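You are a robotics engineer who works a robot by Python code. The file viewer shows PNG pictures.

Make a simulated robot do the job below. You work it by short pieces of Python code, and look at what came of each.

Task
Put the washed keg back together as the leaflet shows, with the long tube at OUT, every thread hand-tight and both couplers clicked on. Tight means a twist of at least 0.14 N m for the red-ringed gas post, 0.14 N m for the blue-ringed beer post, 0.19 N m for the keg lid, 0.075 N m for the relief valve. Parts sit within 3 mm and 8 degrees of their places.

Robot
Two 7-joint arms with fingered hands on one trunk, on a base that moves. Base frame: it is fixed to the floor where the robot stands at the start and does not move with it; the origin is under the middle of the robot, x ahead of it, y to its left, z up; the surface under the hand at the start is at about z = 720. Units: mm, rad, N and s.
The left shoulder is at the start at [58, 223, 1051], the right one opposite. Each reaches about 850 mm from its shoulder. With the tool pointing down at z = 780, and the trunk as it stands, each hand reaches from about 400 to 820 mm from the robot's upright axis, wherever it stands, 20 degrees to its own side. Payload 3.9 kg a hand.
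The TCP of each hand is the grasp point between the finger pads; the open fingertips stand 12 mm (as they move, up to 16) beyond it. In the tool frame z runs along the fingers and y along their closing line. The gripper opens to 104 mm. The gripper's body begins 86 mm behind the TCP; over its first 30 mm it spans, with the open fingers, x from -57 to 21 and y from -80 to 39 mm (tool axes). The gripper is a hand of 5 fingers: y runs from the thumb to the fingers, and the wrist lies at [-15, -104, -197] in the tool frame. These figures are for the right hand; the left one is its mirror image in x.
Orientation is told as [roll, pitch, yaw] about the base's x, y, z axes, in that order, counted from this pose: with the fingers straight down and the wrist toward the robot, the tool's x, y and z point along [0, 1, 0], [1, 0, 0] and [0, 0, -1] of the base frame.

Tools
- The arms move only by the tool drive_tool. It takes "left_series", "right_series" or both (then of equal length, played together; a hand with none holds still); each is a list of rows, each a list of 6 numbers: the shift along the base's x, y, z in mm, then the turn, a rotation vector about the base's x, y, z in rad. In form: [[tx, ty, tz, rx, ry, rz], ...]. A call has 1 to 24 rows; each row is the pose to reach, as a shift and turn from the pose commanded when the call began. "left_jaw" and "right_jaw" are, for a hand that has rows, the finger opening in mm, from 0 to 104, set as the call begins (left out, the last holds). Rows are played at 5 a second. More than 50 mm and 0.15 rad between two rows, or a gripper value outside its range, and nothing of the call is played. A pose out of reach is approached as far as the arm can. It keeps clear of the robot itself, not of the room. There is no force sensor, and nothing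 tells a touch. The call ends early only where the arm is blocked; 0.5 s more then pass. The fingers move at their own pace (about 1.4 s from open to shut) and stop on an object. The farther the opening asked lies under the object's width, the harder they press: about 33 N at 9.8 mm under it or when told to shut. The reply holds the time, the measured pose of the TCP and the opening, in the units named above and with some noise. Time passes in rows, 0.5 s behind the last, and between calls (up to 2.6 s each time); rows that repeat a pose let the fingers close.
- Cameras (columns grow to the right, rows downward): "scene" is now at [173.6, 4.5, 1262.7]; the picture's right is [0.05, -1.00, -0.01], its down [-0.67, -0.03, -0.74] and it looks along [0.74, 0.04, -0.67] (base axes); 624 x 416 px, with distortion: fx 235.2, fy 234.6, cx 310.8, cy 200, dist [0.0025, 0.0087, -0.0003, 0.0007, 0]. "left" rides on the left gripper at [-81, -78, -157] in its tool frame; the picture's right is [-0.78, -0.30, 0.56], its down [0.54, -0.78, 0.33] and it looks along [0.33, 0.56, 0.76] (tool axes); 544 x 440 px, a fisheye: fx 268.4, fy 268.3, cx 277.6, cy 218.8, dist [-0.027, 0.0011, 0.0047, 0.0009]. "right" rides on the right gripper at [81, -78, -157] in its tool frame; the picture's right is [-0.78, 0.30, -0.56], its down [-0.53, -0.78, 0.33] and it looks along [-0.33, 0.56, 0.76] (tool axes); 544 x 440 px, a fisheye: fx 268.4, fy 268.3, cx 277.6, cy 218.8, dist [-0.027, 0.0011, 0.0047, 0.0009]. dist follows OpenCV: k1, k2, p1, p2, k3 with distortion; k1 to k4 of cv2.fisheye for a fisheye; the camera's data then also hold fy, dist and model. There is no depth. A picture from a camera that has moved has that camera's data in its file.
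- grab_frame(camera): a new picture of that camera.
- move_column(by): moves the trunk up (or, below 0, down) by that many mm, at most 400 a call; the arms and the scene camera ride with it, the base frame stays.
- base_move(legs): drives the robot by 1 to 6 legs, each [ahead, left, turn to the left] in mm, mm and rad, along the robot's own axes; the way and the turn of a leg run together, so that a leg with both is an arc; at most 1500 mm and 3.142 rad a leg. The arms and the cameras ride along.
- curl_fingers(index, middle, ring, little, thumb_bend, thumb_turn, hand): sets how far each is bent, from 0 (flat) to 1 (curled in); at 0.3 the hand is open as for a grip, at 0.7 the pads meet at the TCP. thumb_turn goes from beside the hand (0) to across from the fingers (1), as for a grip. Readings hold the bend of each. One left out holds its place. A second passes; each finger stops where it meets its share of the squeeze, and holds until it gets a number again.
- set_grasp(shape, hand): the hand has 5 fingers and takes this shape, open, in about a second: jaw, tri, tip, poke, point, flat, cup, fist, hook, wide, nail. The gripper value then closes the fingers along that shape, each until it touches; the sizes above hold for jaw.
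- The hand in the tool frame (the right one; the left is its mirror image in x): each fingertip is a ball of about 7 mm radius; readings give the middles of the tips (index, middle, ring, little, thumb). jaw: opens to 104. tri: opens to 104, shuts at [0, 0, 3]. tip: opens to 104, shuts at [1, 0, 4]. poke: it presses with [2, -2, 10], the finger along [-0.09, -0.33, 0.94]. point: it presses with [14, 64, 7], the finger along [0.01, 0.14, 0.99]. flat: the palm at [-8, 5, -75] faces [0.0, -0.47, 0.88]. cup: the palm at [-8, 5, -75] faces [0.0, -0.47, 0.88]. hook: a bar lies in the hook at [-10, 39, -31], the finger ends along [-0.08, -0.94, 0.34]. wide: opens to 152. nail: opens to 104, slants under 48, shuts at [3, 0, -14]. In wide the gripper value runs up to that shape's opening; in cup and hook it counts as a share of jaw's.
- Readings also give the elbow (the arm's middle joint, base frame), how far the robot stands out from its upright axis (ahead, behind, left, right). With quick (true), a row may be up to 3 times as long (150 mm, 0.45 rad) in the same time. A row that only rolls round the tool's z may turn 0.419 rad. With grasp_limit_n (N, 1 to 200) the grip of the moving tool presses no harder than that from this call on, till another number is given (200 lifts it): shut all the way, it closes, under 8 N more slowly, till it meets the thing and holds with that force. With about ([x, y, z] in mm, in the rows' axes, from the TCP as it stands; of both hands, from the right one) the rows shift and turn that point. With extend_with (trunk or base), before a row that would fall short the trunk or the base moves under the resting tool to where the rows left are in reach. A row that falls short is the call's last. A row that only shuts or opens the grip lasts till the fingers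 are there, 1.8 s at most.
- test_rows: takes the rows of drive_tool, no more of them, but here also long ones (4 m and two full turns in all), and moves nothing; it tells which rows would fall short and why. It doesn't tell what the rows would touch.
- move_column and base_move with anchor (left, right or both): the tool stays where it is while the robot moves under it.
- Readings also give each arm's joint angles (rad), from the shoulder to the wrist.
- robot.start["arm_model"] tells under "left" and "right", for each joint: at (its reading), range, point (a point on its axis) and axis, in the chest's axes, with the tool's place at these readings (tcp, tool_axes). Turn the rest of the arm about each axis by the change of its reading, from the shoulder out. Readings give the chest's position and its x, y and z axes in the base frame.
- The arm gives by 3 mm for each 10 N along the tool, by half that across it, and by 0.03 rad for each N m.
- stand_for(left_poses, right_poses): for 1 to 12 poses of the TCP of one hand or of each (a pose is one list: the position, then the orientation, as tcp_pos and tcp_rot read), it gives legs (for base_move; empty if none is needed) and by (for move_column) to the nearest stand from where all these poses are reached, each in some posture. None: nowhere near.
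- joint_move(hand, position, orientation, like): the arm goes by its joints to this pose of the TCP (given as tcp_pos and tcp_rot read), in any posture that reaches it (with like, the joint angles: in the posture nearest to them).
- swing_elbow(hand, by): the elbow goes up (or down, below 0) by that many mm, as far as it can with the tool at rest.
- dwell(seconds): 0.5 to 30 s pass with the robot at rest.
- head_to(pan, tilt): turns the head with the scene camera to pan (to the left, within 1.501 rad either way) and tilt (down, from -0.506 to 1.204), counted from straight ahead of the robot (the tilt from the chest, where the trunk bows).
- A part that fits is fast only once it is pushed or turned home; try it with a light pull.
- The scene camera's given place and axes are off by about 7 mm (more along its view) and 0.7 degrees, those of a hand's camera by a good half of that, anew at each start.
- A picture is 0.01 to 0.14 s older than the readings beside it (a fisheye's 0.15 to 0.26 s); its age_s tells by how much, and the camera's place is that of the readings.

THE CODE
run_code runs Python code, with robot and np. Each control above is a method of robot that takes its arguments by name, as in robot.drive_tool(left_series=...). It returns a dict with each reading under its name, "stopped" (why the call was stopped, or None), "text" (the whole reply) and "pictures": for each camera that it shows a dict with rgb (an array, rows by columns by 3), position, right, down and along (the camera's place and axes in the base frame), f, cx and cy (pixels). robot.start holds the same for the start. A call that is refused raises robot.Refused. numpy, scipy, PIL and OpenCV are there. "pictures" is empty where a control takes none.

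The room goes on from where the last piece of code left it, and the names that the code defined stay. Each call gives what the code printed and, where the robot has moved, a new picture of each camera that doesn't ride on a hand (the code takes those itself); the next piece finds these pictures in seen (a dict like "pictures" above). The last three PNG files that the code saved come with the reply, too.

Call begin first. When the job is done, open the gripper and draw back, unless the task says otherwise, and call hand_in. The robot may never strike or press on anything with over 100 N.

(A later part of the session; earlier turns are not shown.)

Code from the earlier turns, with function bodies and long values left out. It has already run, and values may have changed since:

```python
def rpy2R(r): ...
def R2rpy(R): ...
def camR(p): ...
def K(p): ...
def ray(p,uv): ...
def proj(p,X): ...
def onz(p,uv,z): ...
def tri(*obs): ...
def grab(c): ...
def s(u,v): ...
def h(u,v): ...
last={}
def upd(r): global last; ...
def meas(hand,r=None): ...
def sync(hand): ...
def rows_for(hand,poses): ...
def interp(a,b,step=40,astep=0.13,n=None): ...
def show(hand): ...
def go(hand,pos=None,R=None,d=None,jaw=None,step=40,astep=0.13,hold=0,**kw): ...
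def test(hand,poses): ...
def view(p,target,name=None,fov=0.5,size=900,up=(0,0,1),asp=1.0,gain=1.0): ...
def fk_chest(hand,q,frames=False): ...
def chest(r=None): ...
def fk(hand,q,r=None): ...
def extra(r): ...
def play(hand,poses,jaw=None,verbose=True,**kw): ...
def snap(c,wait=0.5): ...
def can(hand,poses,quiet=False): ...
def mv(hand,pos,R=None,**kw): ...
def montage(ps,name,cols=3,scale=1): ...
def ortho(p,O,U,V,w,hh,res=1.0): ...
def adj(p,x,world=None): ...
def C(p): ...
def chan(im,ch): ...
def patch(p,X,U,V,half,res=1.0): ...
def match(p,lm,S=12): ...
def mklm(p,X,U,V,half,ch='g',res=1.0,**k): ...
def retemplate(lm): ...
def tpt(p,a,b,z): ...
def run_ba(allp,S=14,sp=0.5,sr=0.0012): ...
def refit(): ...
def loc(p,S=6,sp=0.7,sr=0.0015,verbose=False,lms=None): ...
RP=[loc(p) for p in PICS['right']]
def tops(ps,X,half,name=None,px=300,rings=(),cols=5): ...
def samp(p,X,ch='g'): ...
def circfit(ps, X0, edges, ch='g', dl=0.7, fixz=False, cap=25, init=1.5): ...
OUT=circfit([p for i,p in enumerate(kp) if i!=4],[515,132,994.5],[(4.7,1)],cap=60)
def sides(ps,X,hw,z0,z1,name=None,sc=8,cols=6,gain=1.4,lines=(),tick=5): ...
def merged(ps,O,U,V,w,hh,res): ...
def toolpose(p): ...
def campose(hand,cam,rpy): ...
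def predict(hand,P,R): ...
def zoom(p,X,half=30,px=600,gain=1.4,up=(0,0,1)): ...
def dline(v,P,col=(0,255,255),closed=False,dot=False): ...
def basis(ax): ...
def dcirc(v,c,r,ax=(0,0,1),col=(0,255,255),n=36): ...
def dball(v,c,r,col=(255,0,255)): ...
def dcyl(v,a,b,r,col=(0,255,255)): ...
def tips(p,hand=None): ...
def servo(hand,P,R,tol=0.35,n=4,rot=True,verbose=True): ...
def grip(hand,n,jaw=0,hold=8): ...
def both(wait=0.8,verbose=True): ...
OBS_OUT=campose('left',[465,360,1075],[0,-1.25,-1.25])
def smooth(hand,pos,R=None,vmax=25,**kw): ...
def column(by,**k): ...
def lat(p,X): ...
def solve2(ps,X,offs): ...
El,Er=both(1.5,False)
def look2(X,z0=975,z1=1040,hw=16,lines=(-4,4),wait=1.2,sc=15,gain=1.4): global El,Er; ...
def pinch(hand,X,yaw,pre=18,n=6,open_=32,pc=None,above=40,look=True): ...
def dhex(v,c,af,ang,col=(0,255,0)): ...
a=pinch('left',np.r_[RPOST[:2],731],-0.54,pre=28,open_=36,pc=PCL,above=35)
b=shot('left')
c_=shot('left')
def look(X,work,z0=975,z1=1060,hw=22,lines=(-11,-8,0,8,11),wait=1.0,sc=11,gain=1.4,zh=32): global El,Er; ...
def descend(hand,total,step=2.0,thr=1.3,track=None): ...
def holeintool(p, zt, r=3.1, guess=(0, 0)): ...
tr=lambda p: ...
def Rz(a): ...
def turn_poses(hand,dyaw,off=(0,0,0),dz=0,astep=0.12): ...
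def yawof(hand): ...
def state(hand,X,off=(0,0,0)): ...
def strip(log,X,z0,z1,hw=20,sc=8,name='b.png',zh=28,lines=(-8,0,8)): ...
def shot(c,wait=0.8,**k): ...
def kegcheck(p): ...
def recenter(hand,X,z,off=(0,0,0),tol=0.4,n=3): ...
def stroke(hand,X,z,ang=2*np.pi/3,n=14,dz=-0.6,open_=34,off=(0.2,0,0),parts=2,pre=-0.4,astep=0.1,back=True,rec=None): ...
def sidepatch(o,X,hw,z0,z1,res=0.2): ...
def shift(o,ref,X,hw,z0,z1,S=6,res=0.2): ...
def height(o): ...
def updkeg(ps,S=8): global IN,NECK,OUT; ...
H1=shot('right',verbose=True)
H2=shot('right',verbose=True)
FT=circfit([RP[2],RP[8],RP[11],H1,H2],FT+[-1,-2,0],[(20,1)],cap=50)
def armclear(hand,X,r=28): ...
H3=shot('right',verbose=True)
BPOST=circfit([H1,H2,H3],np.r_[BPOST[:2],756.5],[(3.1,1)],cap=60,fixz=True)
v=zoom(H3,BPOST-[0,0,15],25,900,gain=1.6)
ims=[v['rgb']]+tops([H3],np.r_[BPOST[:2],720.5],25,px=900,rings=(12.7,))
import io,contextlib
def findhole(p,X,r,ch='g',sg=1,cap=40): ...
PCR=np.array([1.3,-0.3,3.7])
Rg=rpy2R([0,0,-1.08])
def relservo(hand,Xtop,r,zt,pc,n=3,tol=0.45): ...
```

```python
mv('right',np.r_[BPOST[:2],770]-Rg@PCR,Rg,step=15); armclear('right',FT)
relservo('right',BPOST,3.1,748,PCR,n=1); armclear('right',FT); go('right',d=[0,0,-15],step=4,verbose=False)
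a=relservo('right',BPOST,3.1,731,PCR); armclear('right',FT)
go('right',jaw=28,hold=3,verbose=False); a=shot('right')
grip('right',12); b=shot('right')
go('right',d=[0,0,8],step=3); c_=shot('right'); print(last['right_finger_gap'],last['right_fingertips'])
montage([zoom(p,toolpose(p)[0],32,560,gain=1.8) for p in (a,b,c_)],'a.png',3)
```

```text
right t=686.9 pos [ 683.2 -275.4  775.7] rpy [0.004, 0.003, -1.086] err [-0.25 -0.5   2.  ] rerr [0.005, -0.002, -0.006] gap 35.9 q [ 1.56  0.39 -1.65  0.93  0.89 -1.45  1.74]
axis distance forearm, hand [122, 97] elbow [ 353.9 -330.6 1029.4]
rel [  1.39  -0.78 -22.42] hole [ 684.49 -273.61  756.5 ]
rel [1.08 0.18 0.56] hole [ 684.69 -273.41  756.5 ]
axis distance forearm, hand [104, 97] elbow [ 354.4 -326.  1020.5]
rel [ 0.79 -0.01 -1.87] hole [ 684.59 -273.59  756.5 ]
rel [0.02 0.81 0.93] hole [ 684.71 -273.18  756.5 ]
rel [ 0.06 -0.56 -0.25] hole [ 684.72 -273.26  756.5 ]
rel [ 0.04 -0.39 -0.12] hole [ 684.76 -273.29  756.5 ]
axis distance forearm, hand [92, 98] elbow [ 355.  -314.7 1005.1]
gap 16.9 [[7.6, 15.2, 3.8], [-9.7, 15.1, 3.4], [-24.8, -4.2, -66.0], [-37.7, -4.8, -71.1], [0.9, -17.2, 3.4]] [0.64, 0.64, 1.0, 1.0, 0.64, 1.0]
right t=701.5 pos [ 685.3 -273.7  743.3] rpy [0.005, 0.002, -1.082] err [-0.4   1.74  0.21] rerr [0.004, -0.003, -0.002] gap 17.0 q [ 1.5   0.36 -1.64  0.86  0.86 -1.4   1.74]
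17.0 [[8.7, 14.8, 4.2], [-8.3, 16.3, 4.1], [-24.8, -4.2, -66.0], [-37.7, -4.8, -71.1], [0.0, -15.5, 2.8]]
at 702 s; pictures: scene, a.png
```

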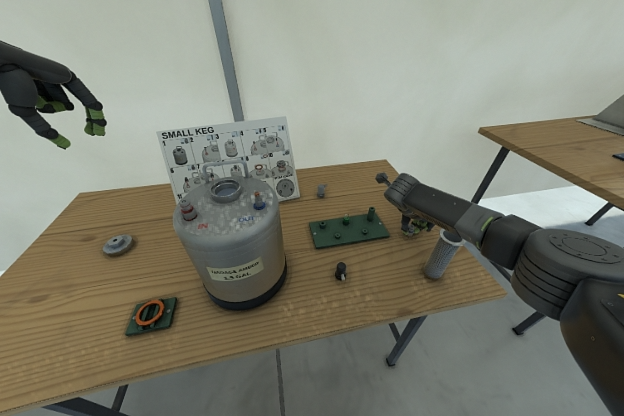

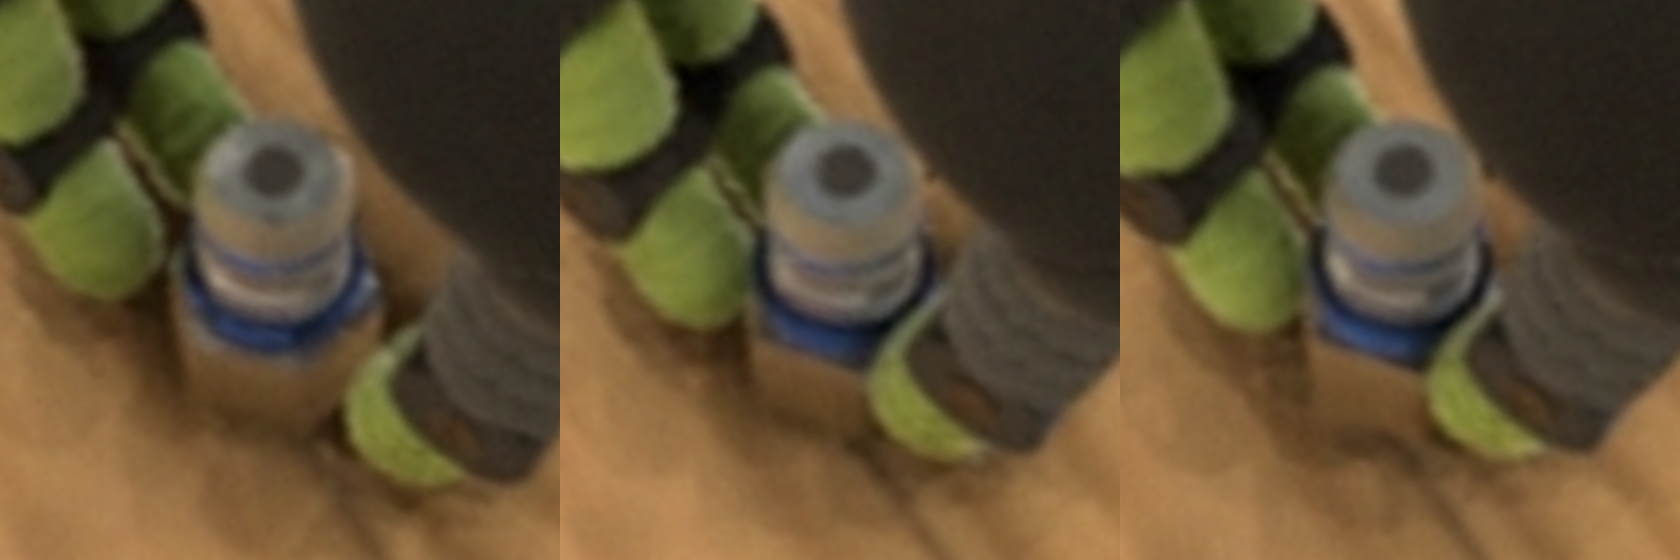

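```python
smooth('right',[680,-270,1000],Rg,vmax=30); 
upd(robot.set_grasp(shape='fist',hand='left')); mv('left',[560,380,1130],[0,-0.7,-0.8]); mv('left',*OBS_OUT,step=25)
smooth('right',[580,-60,1080],[0,0,0.3],vmax=35); smooth('right',[515.5,131,1075],[0,0,0.6],vmax=35); smooth('right',[515.5,131,1034],[0,0,0.6],vmax=12)
look(OUT,'right')
for d in (-0.8,-1.0,-1.2,1.0,1.3,1.6): print(d,can('right',turn_poses('right',d,dz=-38,astep=0.2)))
```

```text
right t=705.7 pos [ 680.3 -269.4 1001. ] rpy [0.004, 0.001, -1.085] err [0.3 0.6 1. ] rerr [0.003, -0.003, -0.005] gap 17.0 q [ 1.92  0.38 -1.56  0.94  1.02 -1.76  1.52]
left t=709.2 pos [ 559.7  379.1 1131. ] rpy [-0.002, -0.706, -0.796] err [-0.3 -0.9  1. ] rerr [-0.005, -0.003, 0.003] gap 96.1 q [ 1.38  1.23 -0.64  1.4   2.18 -1.08 -0.7 ]
left t=711.7 pos [ 589.6  223.9 1098.3] rpy [0.002, -1.249, -1.249] err [-0.4  -0.52 -0.05] rerr [0.001, -0.0, 0.003] gap 96.1 q [ 1.03  0.7  -0.28  1.29  2.47 -1.12 -1.16]
right t=717.5 pos [ 578.3  -58.7 1080.1] rpy [0.002, 0.007, 0.297] err [-1.7  1.3  0.1] rerr [-0.0, 0.007, -0.003] gap 18.5 q [ 2.01  0.45 -1.34  1.47  1.38 -1.48  0.74]
right t=720.1 pos [ 514.2  132.5 1074.7] rpy [0.008, 0.003, 0.593] err [-1.3  1.5 -0.3] rerr [0.005, 0.007, -0.007] gap 17.9 q [ 2.02  0.05 -1.32  1.35  1.38 -1.4   0.75]
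right t=721.9 pos [ 515.   131.1 1035.8] rpy [0.008, 0.003, 0.593] err [-0.5  0.1  1.8] rerr [0.005, 0.007, -0.007] gap 17.9 q [ 1.95  0.07 -1.36  1.42  1.32 -1.36  0.8 ]
tool [ 515.9   131.29 1034.75] [0.007, 0.0, 0.591] gap 17.9 nlm 31 7
-0.8 True
-1.0 True
-1.2 True
1.0 True
1.3 True
1.6 True
at 723 s; pictures: scene, b.png
```

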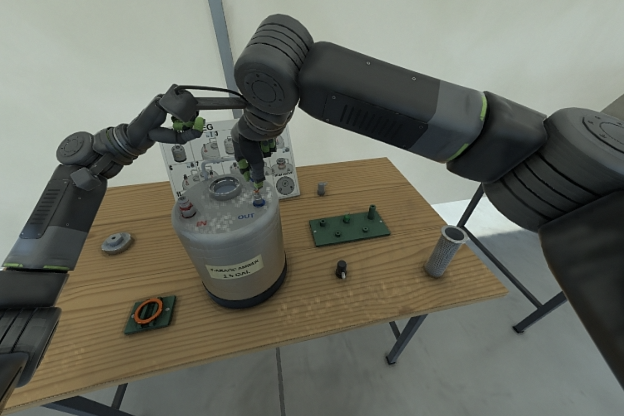

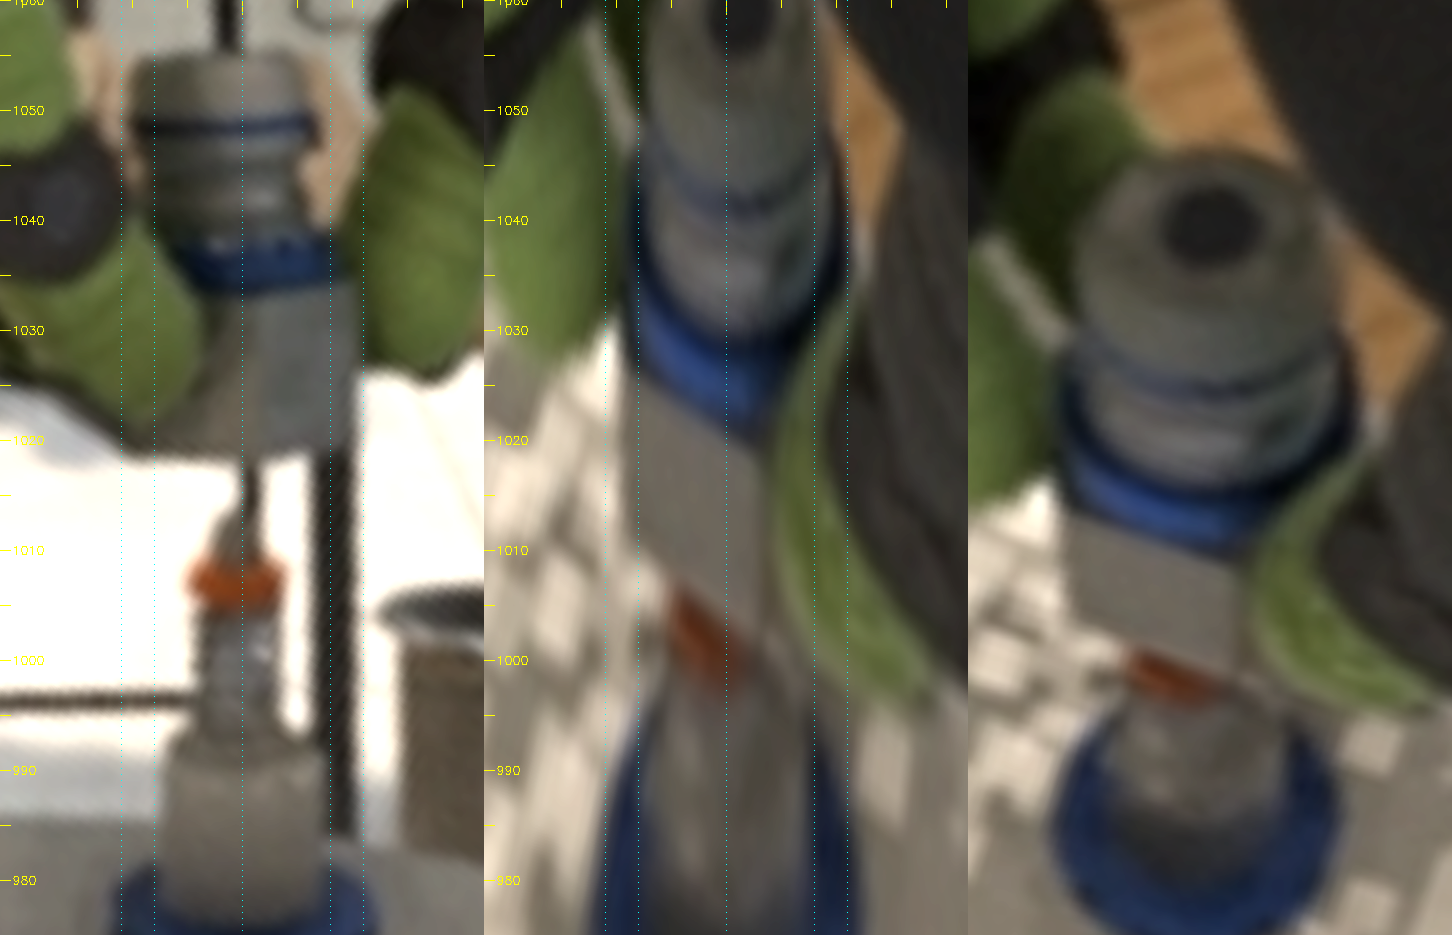

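```python
print(last['left_fingertips'],last['left_bend'])
e=solve2([El,Er],OUT,[-1.7,1.1]); print(e)
go('right',d=np.r_[-e,0],hold=1,verbose=False); go('right',d=[0,0,-14],step=2.5)
look(OUT,'right',z1=1050)
```

```text
[[-6.7, -4.7, -57.6], [10.1, -6.5, -56.5], [24.5, -10.7, -62.8], [37.0, -9.3, -66.8], [-20.0, 17.7, -19.0]] [1.0, 1.0, 1.0, 1.0, 0.85, 0.84]
[ 2.07 -1.5 ]
right t=725.0 pos [ 513.4  133.4 1020.6] rpy [0.008, 0.003, 0.593] err [-0.03  0.9   0.6 ] rerr [0.005, 0.007, -0.007] gap 19.1 q [ 1.92  0.08 -1.38  1.45  1.3  -1.35  0.83]
tool [ 513.28  132.81 1020.17] [0.007, 0.0, 0.591] gap 18.2 nlm 34 7
at 726 s; pictures: scene, b.png
```

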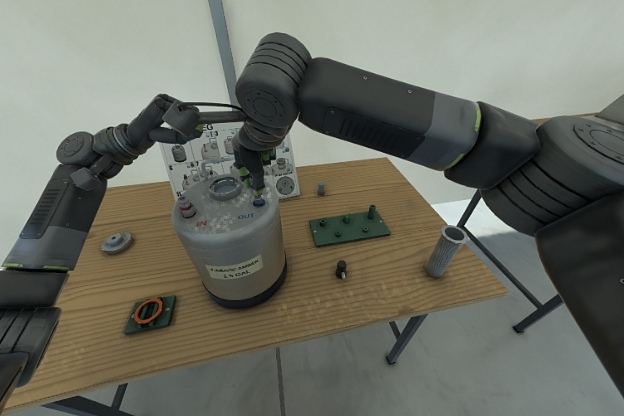

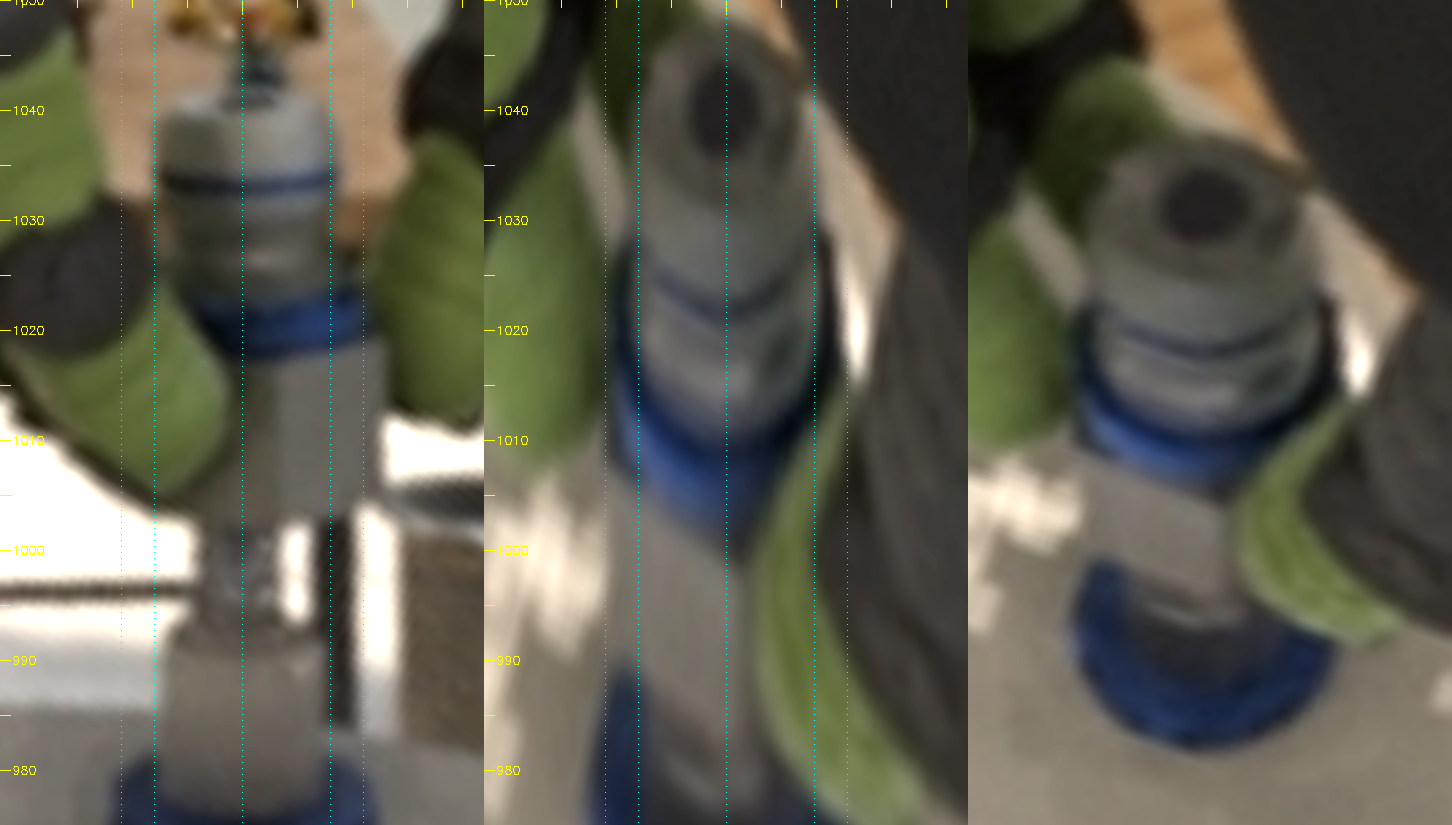

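```python
go('right',d=[0.5,0,-8],step=2.5,verbose=False)
tr=lambda p: holeintool(p,-21.0,guess=(1.3,-0.5))
descend('right',18,2,track=tr)
look(OUT,'right',z0=970,z1=1035)
```

```text
down 2.0 tool [ 513.68  132.55 1010.23] lag [-0.13  0.33  0.31] read 0.4 [ -0.52   0.46 -21.01]
down 4.0 tool [ 513.89  132.73 1008.59] lag [0.08 0.5  0.67] read 0.1 [ -0.53   0.51 -21.01]
down 6.0 tool [ 513.47  132.75 1006.36] lag [-0.33  0.52  0.44] read 0.2 [ -0.36  -0.25 -21.01]
down 8.0 tool [ 513.75  132.92 1003.88] lag [-0.05  0.69 -0.05] read 0.1 [ -0.47  -0.21 -21.01]
down 10.0 tool [ 513.83  133.06 1002.43] lag [0.03 0.83 0.5 ] read 0.9 [ -0.47  -0.2  -21.01]
down 12.0 tool [ 513.55  132.83 1000.54] lag [-0.25  0.6   0.62] read 0.1 [ -0.94   0.14 -21.02]
down 14.0 tool [513.73 133.21 999.38] lag [-0.08  0.98  1.45] read 1.1 [ -0.3    0.13 -21.01]
contact
tool [513.74 133.21 999.4 ] [0.007, 0.0, 0.592] gap 17.2 nlm 31 7
at 738 s; pictures: scene, b.png
```

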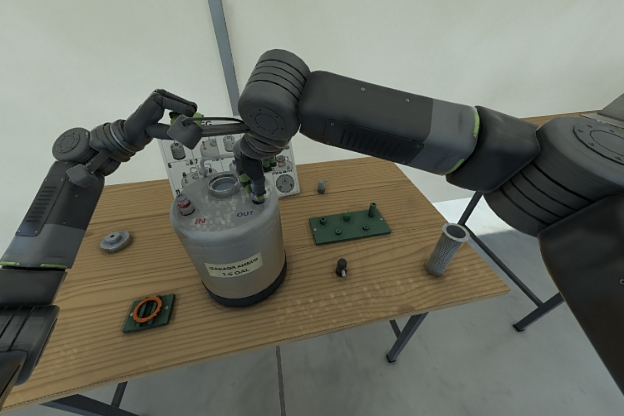

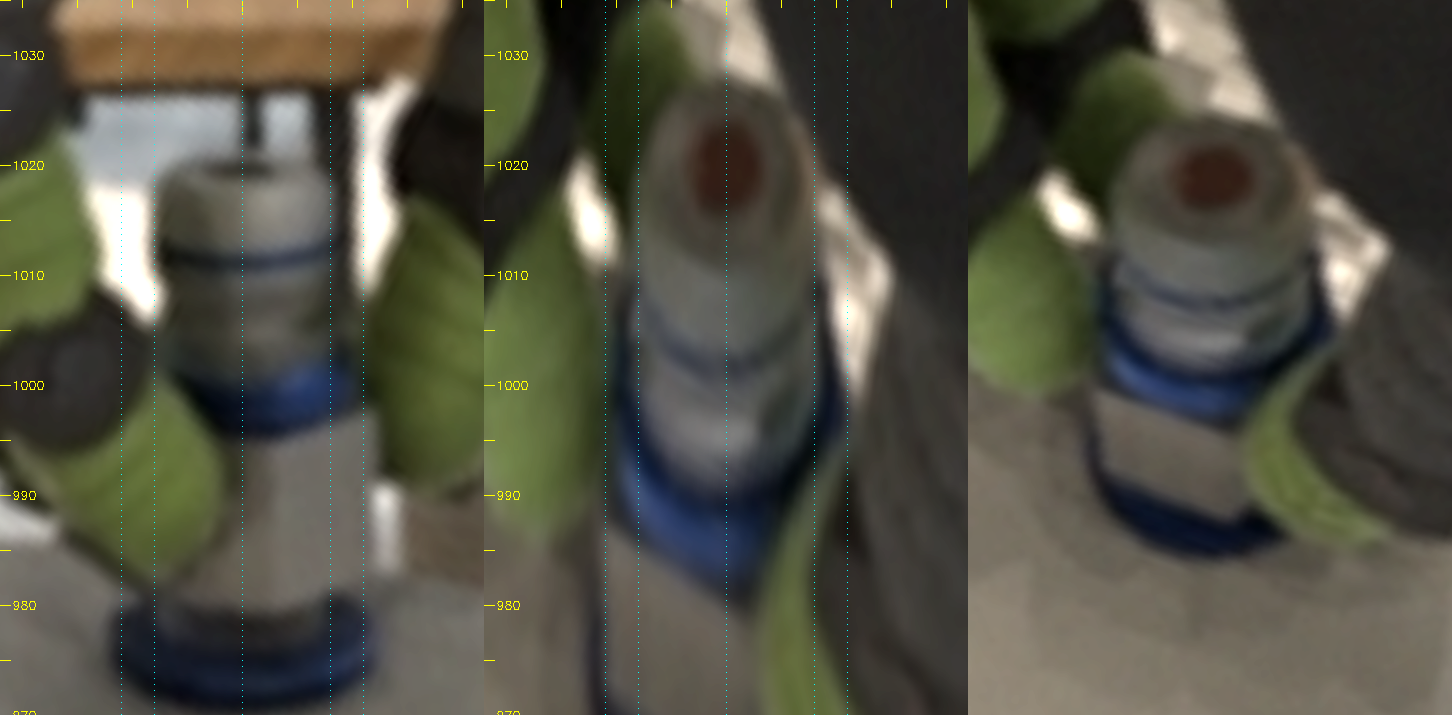

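```python
def thumbx(hand): return last[hand+'_fingertips'][4][0]
def stroke2(hand,X,z,ang=2.18,n=14,dz=-0.5,open_=34,off=(0,0,0),parts=4,pre=-0.2,lim=3.0,regrip=True):
    if regrip:
        go(hand,jaw=0,hold=6,grasp_limit_n=n,verbose=False)
        if pre: go(hand,d=[0,0,pre],verbose=False)
    x0=thumbx(hand); xs=[]
    for k in range(parts):
        play(hand,turn_poses(hand,-ang/parts,off,dz=dz/parts,astep=0.1),verbose=False); xs.append(round(thumbx(hand)-x0,1))
        if xs[-1]<-lim: print('STALL',xs,'yaw',round(yawof(hand),2)); state(hand,X,off); return True
    print('thumb',xs,'gap',last[hand+'_finger_gap']); return False
def swingback(hand,X,z,yaw,open_=34,off=(0,0,0)):
    go(hand,jaw=open_,hold=3,verbose=False)
    play(hand,turn_poses(hand,yaw-yawof(hand),off,dz=0.5,astep=0.14),verbose=False)
    with contextlib.redirect_stdout(io.StringIO()):
        recenter(hand,X,z,off); w,o=state(hand,X,off)
    return w,o
log=[]
stroke2('right',OUT,0,ang=1.1,dz=-0.6,regrip=False,parts=2,off=(-0.5,0.3,0))
zz=996.5
w,o=swingback('right',OUT,zz,1.65); REFB=o
for i in range(3):
    if stroke2('right',OUT,zz): break
    zz-=0.45; w,o=swingback('right',OUT,zz,1.65); print('height',shift(o,REFB,OUT,6,1005,1021,S=8),'keg',kegcheck(w))
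strip(log,OUT,970,1030,sc=8,hw=17)
```

```text
thumb [0.0, 0.8] gap 17.8
thumb [0.4, 0.6, 0.7, 0.7] gap 16.0
height (np.float32(-0.25), 0.4, 0.94) keg [[0.8, -0.0], [0.7, 0.3]]
thumb [0.0, 0.5, 0.5, 1.0] gap 15.4
height (np.float32(-0.69), -0.6, 0.96) keg [[0.5, 0.2], [0.7, 0.5]]
thumb [0.0, 0.0, 0.0, -0.5] gap 15.1
height (np.float32(-1.48), -1.0, 0.94) keg [[0.9, 0.2], [0.9, 0.5]]
at 808 s; pictures: scene, b.png
```

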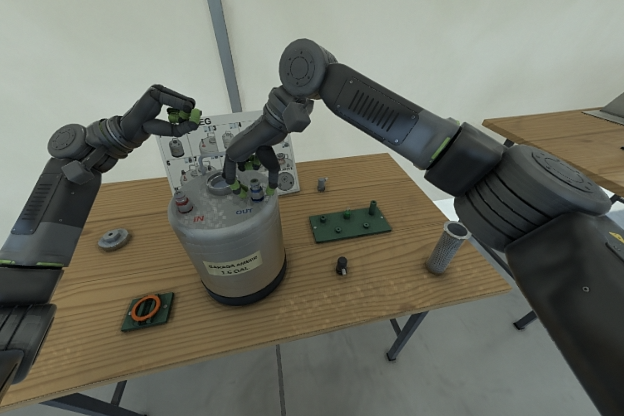

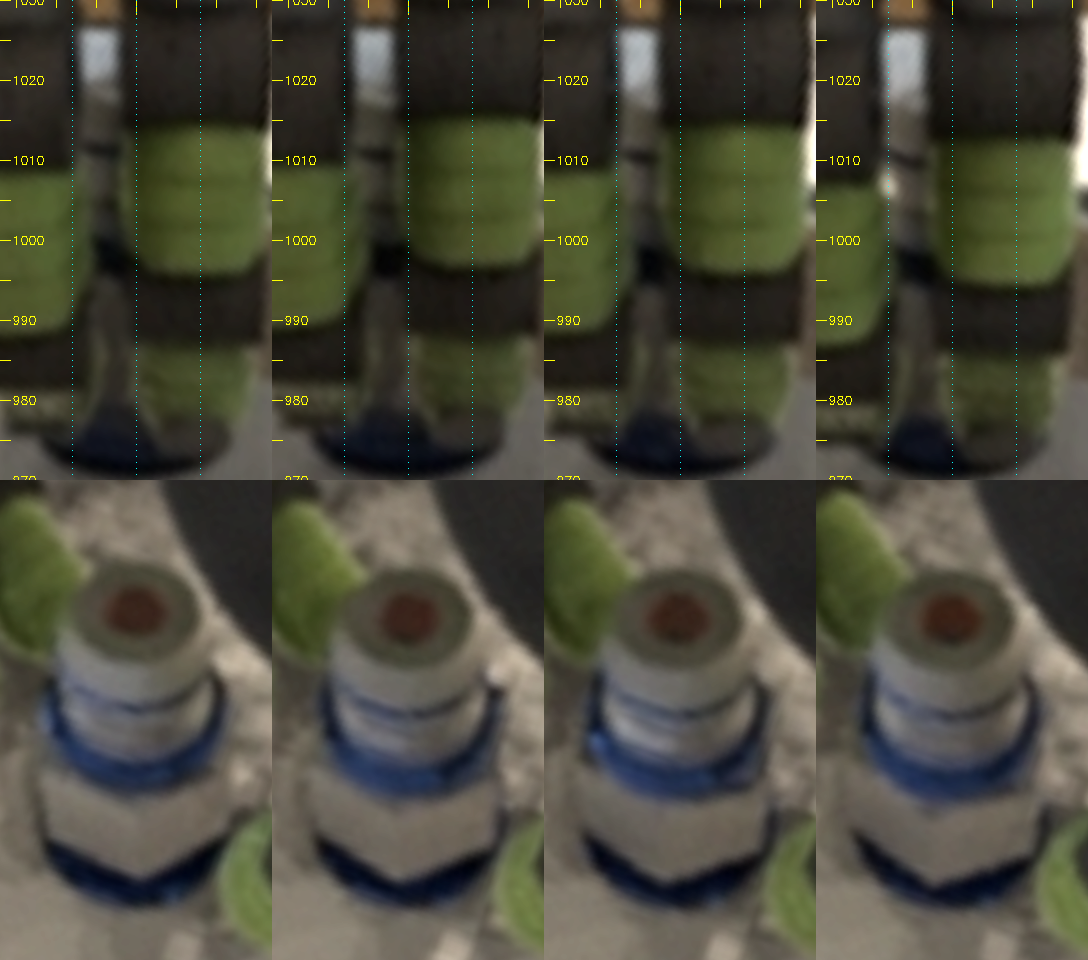

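```python
def ringz(w,X,z0,r=7.0):
    best=[]
    a=np.linspace(0,2*np.pi,48,endpoint=False); D=np.c_[np.cos(a),np.sin(a),0*a]
    zs=np.arange(z0-4,z0+4,0.05)
    sc=[(samp(w,np.r_[X[:2],z]+D*3.9)-samp(w,np.r_[X[:2],z]+D*2.3)).mean() for z in zs]
    return round(float(zs[np.argmax(sc)]),2)
print([ringz(w,OUT,1018) for w,o in log])
log=[]
w,o=swingback('right',OUT,zz,1.25)
stroke2('right',OUT,zz,ang=1.68,dz=-0.4); zz-=0.4; w,o=swingback('right',OUT,zz,1.65); print('top',ringz(w,OUT,1017))
for i in range(4):
    if stroke2('right',OUT,zz,ang=2.12): break
    zz-=0.5; w,o=swingback('right',OUT,zz,1.65); print('top',ringz(w,OUT,1016),'keg',kegcheck(w))
strip(log,OUT,970,1030,sc=8,hw=17)
```

```text
[1019.6, 1018.7, 1018.35, 1018.15]
thumb [0.1, 2.3, 2.0, 2.0] gap 18.4
top 1017.65
thumb [-1.4, -0.3, -0.3, -0.3] gap 12.7
top 1017.2 keg [[0.6, 0.2], [0.8, 0.5]]
thumb [-1.0, -0.2, 0.9, 1.5] gap 14.6
top 1016.9 keg [[0.8, 0.2], [0.9, 0.4]]
thumb [-0.5, -0.5, -0.4, 0.4] gap 16.1
top 1016.5 keg [[0.9, 0.1], [1.1, 0.3]]
thumb [-0.9, 0.3, 0.3, 0.3] gap 12.9
top 1015.75 keg [[0.8, -0.3], [0.9, 0.1]]
at 900 s; pictures: scene, b.png
```

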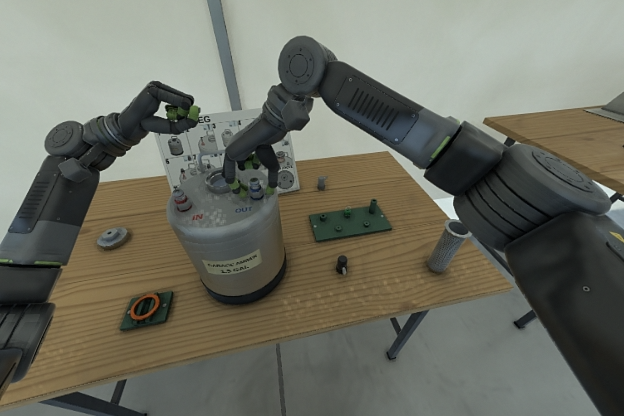

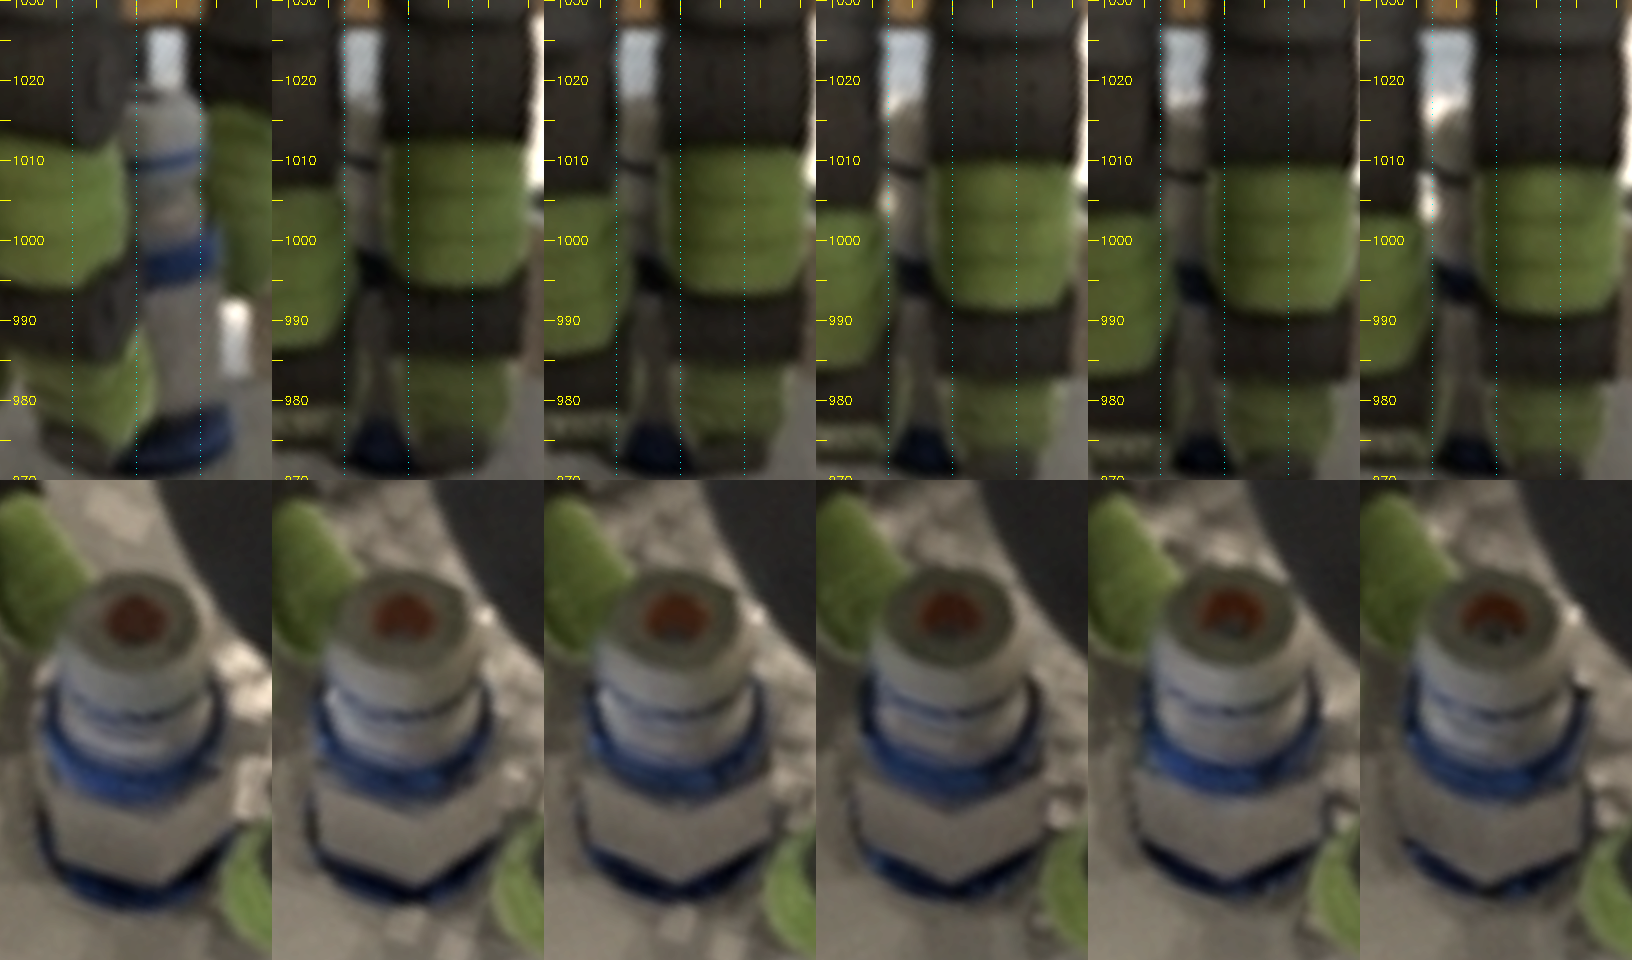

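```python
log=[]; stalled=False
for i in range(6):
    stalled=stroke2('right',OUT,zz,ang=2.0,parts=4 if i<3 else 8)
    if stalled: break
    zz=max(zz-0.5,991.8); w,o=swingback('right',OUT,zz,1.6); print('top',ringz(w,OUT,1014),'keg',kegcheck(w))
strip(log,OUT,970,1030,sc=7,hw=17)
```

```text
thumb [-1.4, -1.4, -0.8, -0.8] gap 13.3
top 1015.6 keg [[0.9, -0.2], [0.9, 0.2]]
thumb [0.0, 0.0, 0.0, 1.3] gap 14.7
top 1015.55 keg [[0.9, 0.2], [1.1, 0.5]]
thumb [0.4, 0.1, -0.6, -0.4] gap 15.8
top 1014.85 keg [[0.9, -0.3], [1.2, 0.1]]
STALL [0.0, 0.0, 0.0, -4.5] yaw 0.6
yaw 0.6 tool-X [-1.92  1.41  0.89] cam-cmd [-1.69  2.46  1.17] rot [ 2.71  4.25 -3.48] nlm 32 keg [[0.5, -0.8], [0.7, -1.0]] [None, [-0.1, 0.4]] 
   gap 16.2 [[8.5, 13.4, 3.4], [-8.6, 16.6, 4.8], [-2.5, -15.4, 2.6]]
at 959 s; pictures: scene, b.png
```

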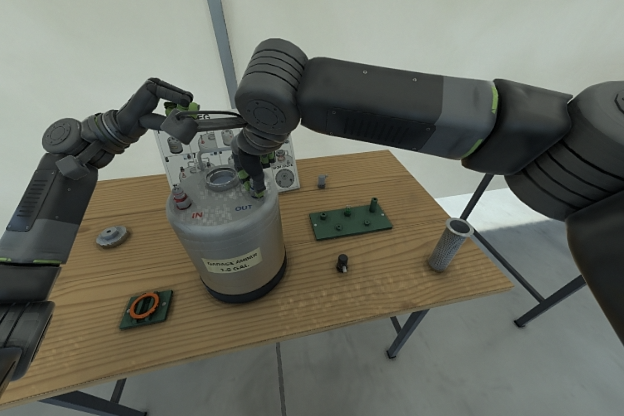

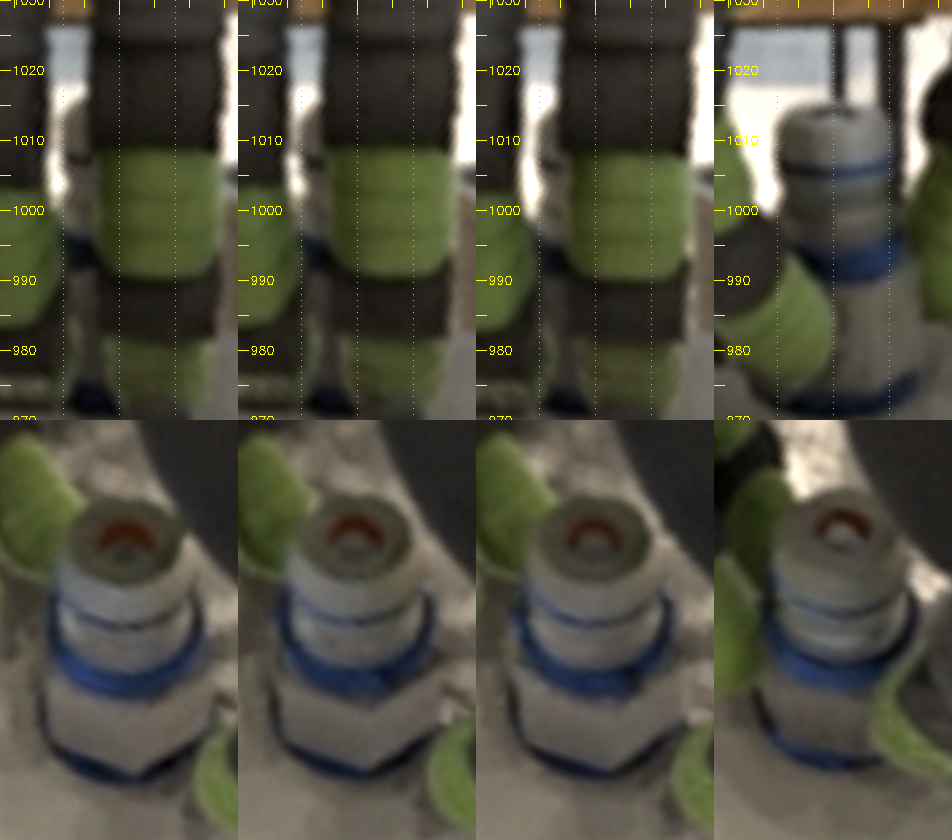

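```python
log=[log[-1]]
go('right',d=[-1.2,1.0,0],verbose=False); state('right',OUT)
for k in range(3):
    play('right',turn_poses('right',-0.12,astep=0.06),verbose=False); state('right',OUT)
ims=[tops([w],np.r_[OUT[:2],977.5],20,px=380)[0] for w,o in log]; montage(ims,'a.png',5)
strip(log,OUT,970,1025,sc=10,hw=17)
```

```text
yaw 0.6 tool-X [-1.84  1.33  0.95] cam-cmd [-0.4   1.38  1.22] rot [ 2.1   3.73 -3.8 ] nlm 31 keg [[0.6, -0.7], [0.6, -1.0]] [None, [-0.1, 0.3]] 
   gap 16.1 [[8.5, 13.4, 3.4], [-8.6, 16.6, 4.8], [-1.5, -14.4, 3.7]]
yaw 0.48 tool-X [-1.66  1.74  1.05] cam-cmd [-0.23  1.79  1.32] rot [7.93 0.76 3.42] nlm 32 keg [[0.2, -0.5], [0.2, -0.7]] [None, [0.0, 0.2]] 
   gap 14.2 [[9.0, 13.1, 3.9], [-8.6, 16.6, 4.8], [-1.5, -14.4, 3.7]]
yaw 0.36 tool-X [-1.46  1.67  0.87] cam-cmd [-0.03  1.72  1.15] rot [4.44 1.34 2.92] nlm 35 keg [[0.4, -0.6], [0.4, -0.9]] [None, [-0.0, 0.3]] 
   gap 15.6 [[9.0, 12.6, 3.0], [-9.9, 17.2, 3.3], [-1.3, -15.1, 2.8]]
yaw 0.24 tool-X [-1.99  2.37  1.12] cam-cmd [-0.56  2.42  1.39] rot [10.37 -3.15  9.67] nlm 41 keg [[0.2, -0.6], [0.2, -0.9]] [None, [-0.0, 0.4]] 
   gap 16.4 [[8.6, 12.4, 2.6], [-9.2, 17.1, 5.0], [-1.3, -15.1, 2.8]]
at 964 s; pictures: scene, a.png, b.png
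```

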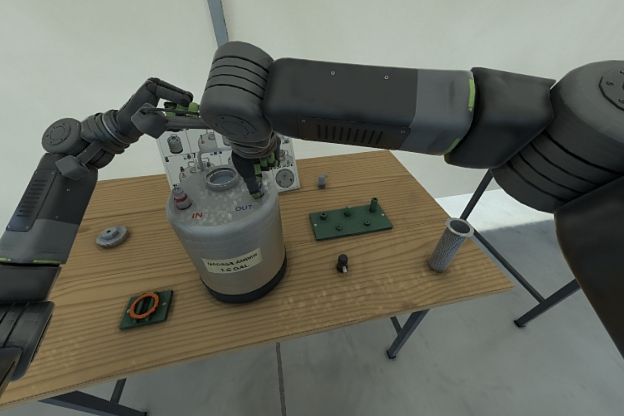

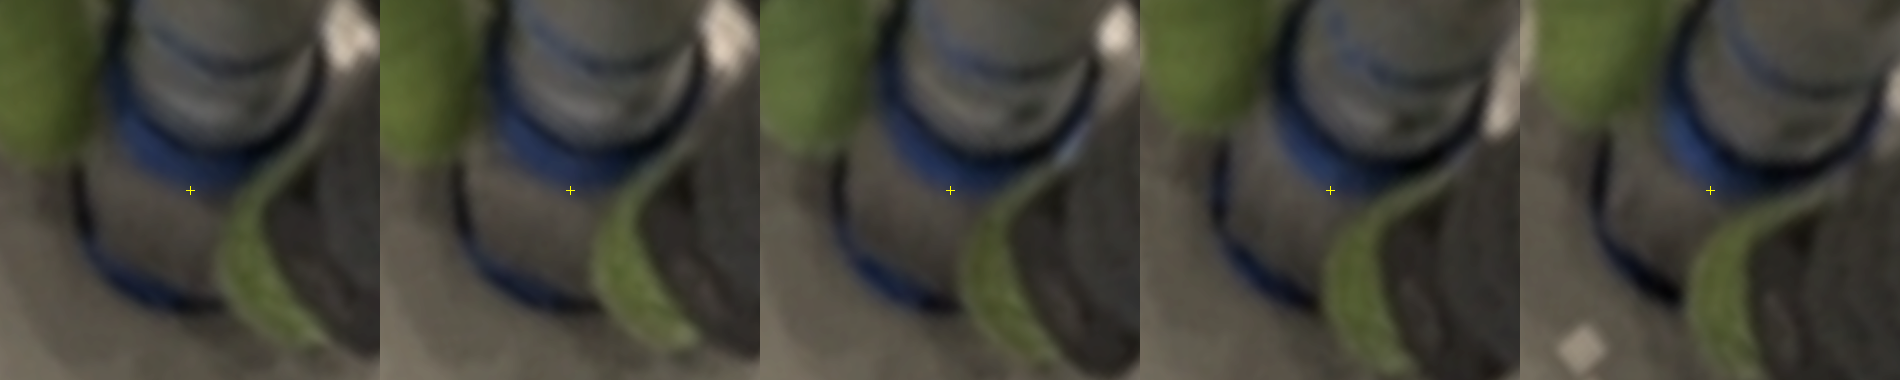

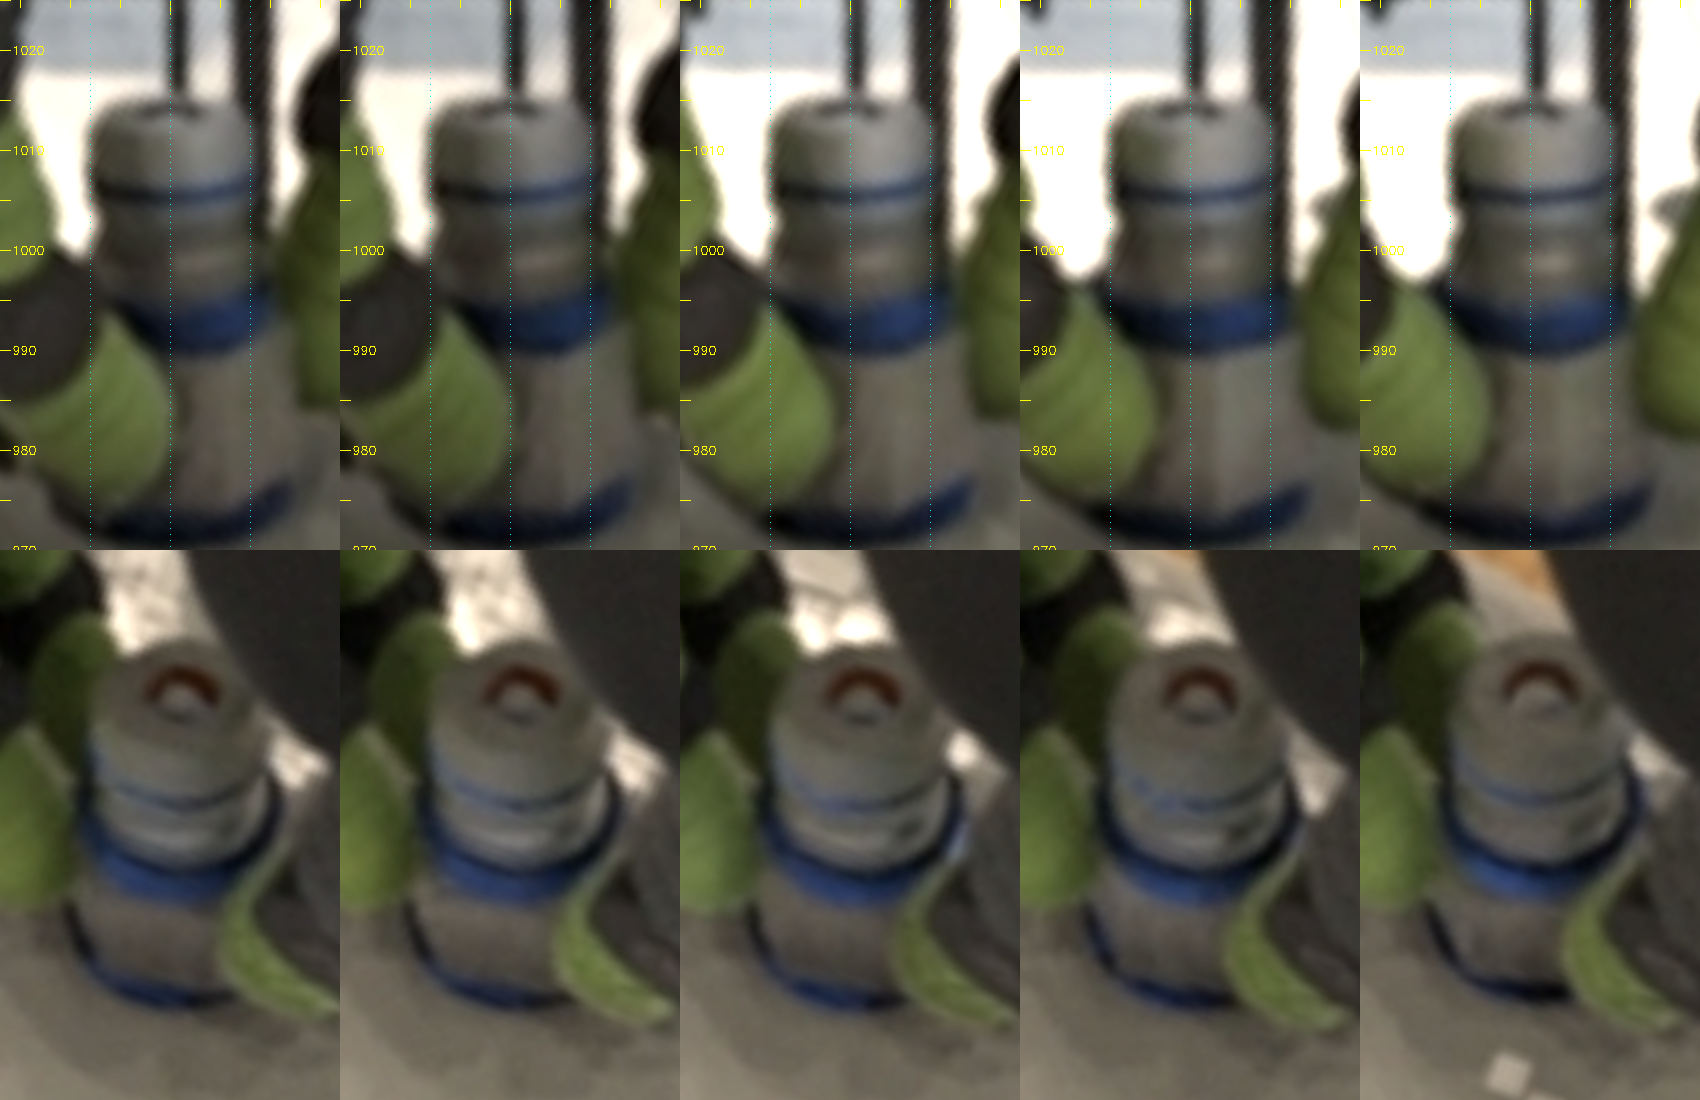

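```python
log=[log[-1]]
for k in range(4):
    play('right',turn_poses('right',-0.16,astep=0.06),verbose=False); state('right',OUT)
    if thumbx('right')<-6: break
strip(log,OUT,970,1025,sc=10,hw=17)
```

```text
yaw 0.08 tool-X [-0.6  -2.5   1.44] cam-cmd [ 0.84 -2.45  1.71] rot [ 1.35 -0.4  -7.78] nlm 39 keg [[-0.4, -0.4], [-0.2, -0.7]] [None, [0.0, 0.2]] 
   gap 16.0 [[7.6, 14.6, 3.8], [-9.2, 13.2, 2.9], [1.1, -16.5, 1.6]]
yaw -0.08 tool-X [-1.25 -0.84  1.45] cam-cmd [ 0.18 -0.79  1.73] rot [ 4.25  1.76 -3.83] nlm 38 keg [[-0.2, -0.1], [-0.1, -0.4]] [None, [-0.1, 0.0]] 
   gap 15.7 [[7.6, 14.6, 3.8], [-8.2, 13.8, 2.9], [-1.5, -16.1, 2.0]]
yaw -0.24 tool-X [-0.87  1.27  1.36] cam-cmd [0.56 1.32 1.63] rot [ 3.59 -5.8  -4.96] nlm 29 keg [[-0.1, -0.2], [0.1, -0.8]] [None, [0.1, 0.2]] 
   gap 15.0 [[9.0, 14.4, 3.9], [-9.5, 14.7, 4.6], [6.0, -13.2, 2.3]]
yaw -0.4 tool-X [-0.65  2.71  1.55] cam-cmd [0.79 2.76 1.82] rot [ 8.57 -0.44 -2.59] nlm 21 keg [[-0.3, -0.0], [-0.1, -0.5]] [None, [-0.0, 0.3]] 
   gap 15.5 [[9.8, 12.1, 4.5], [-8.4, 15.5, 4.3], [2.1, -14.3, 1.9]]
at 970 s; pictures: scene, b.png
```

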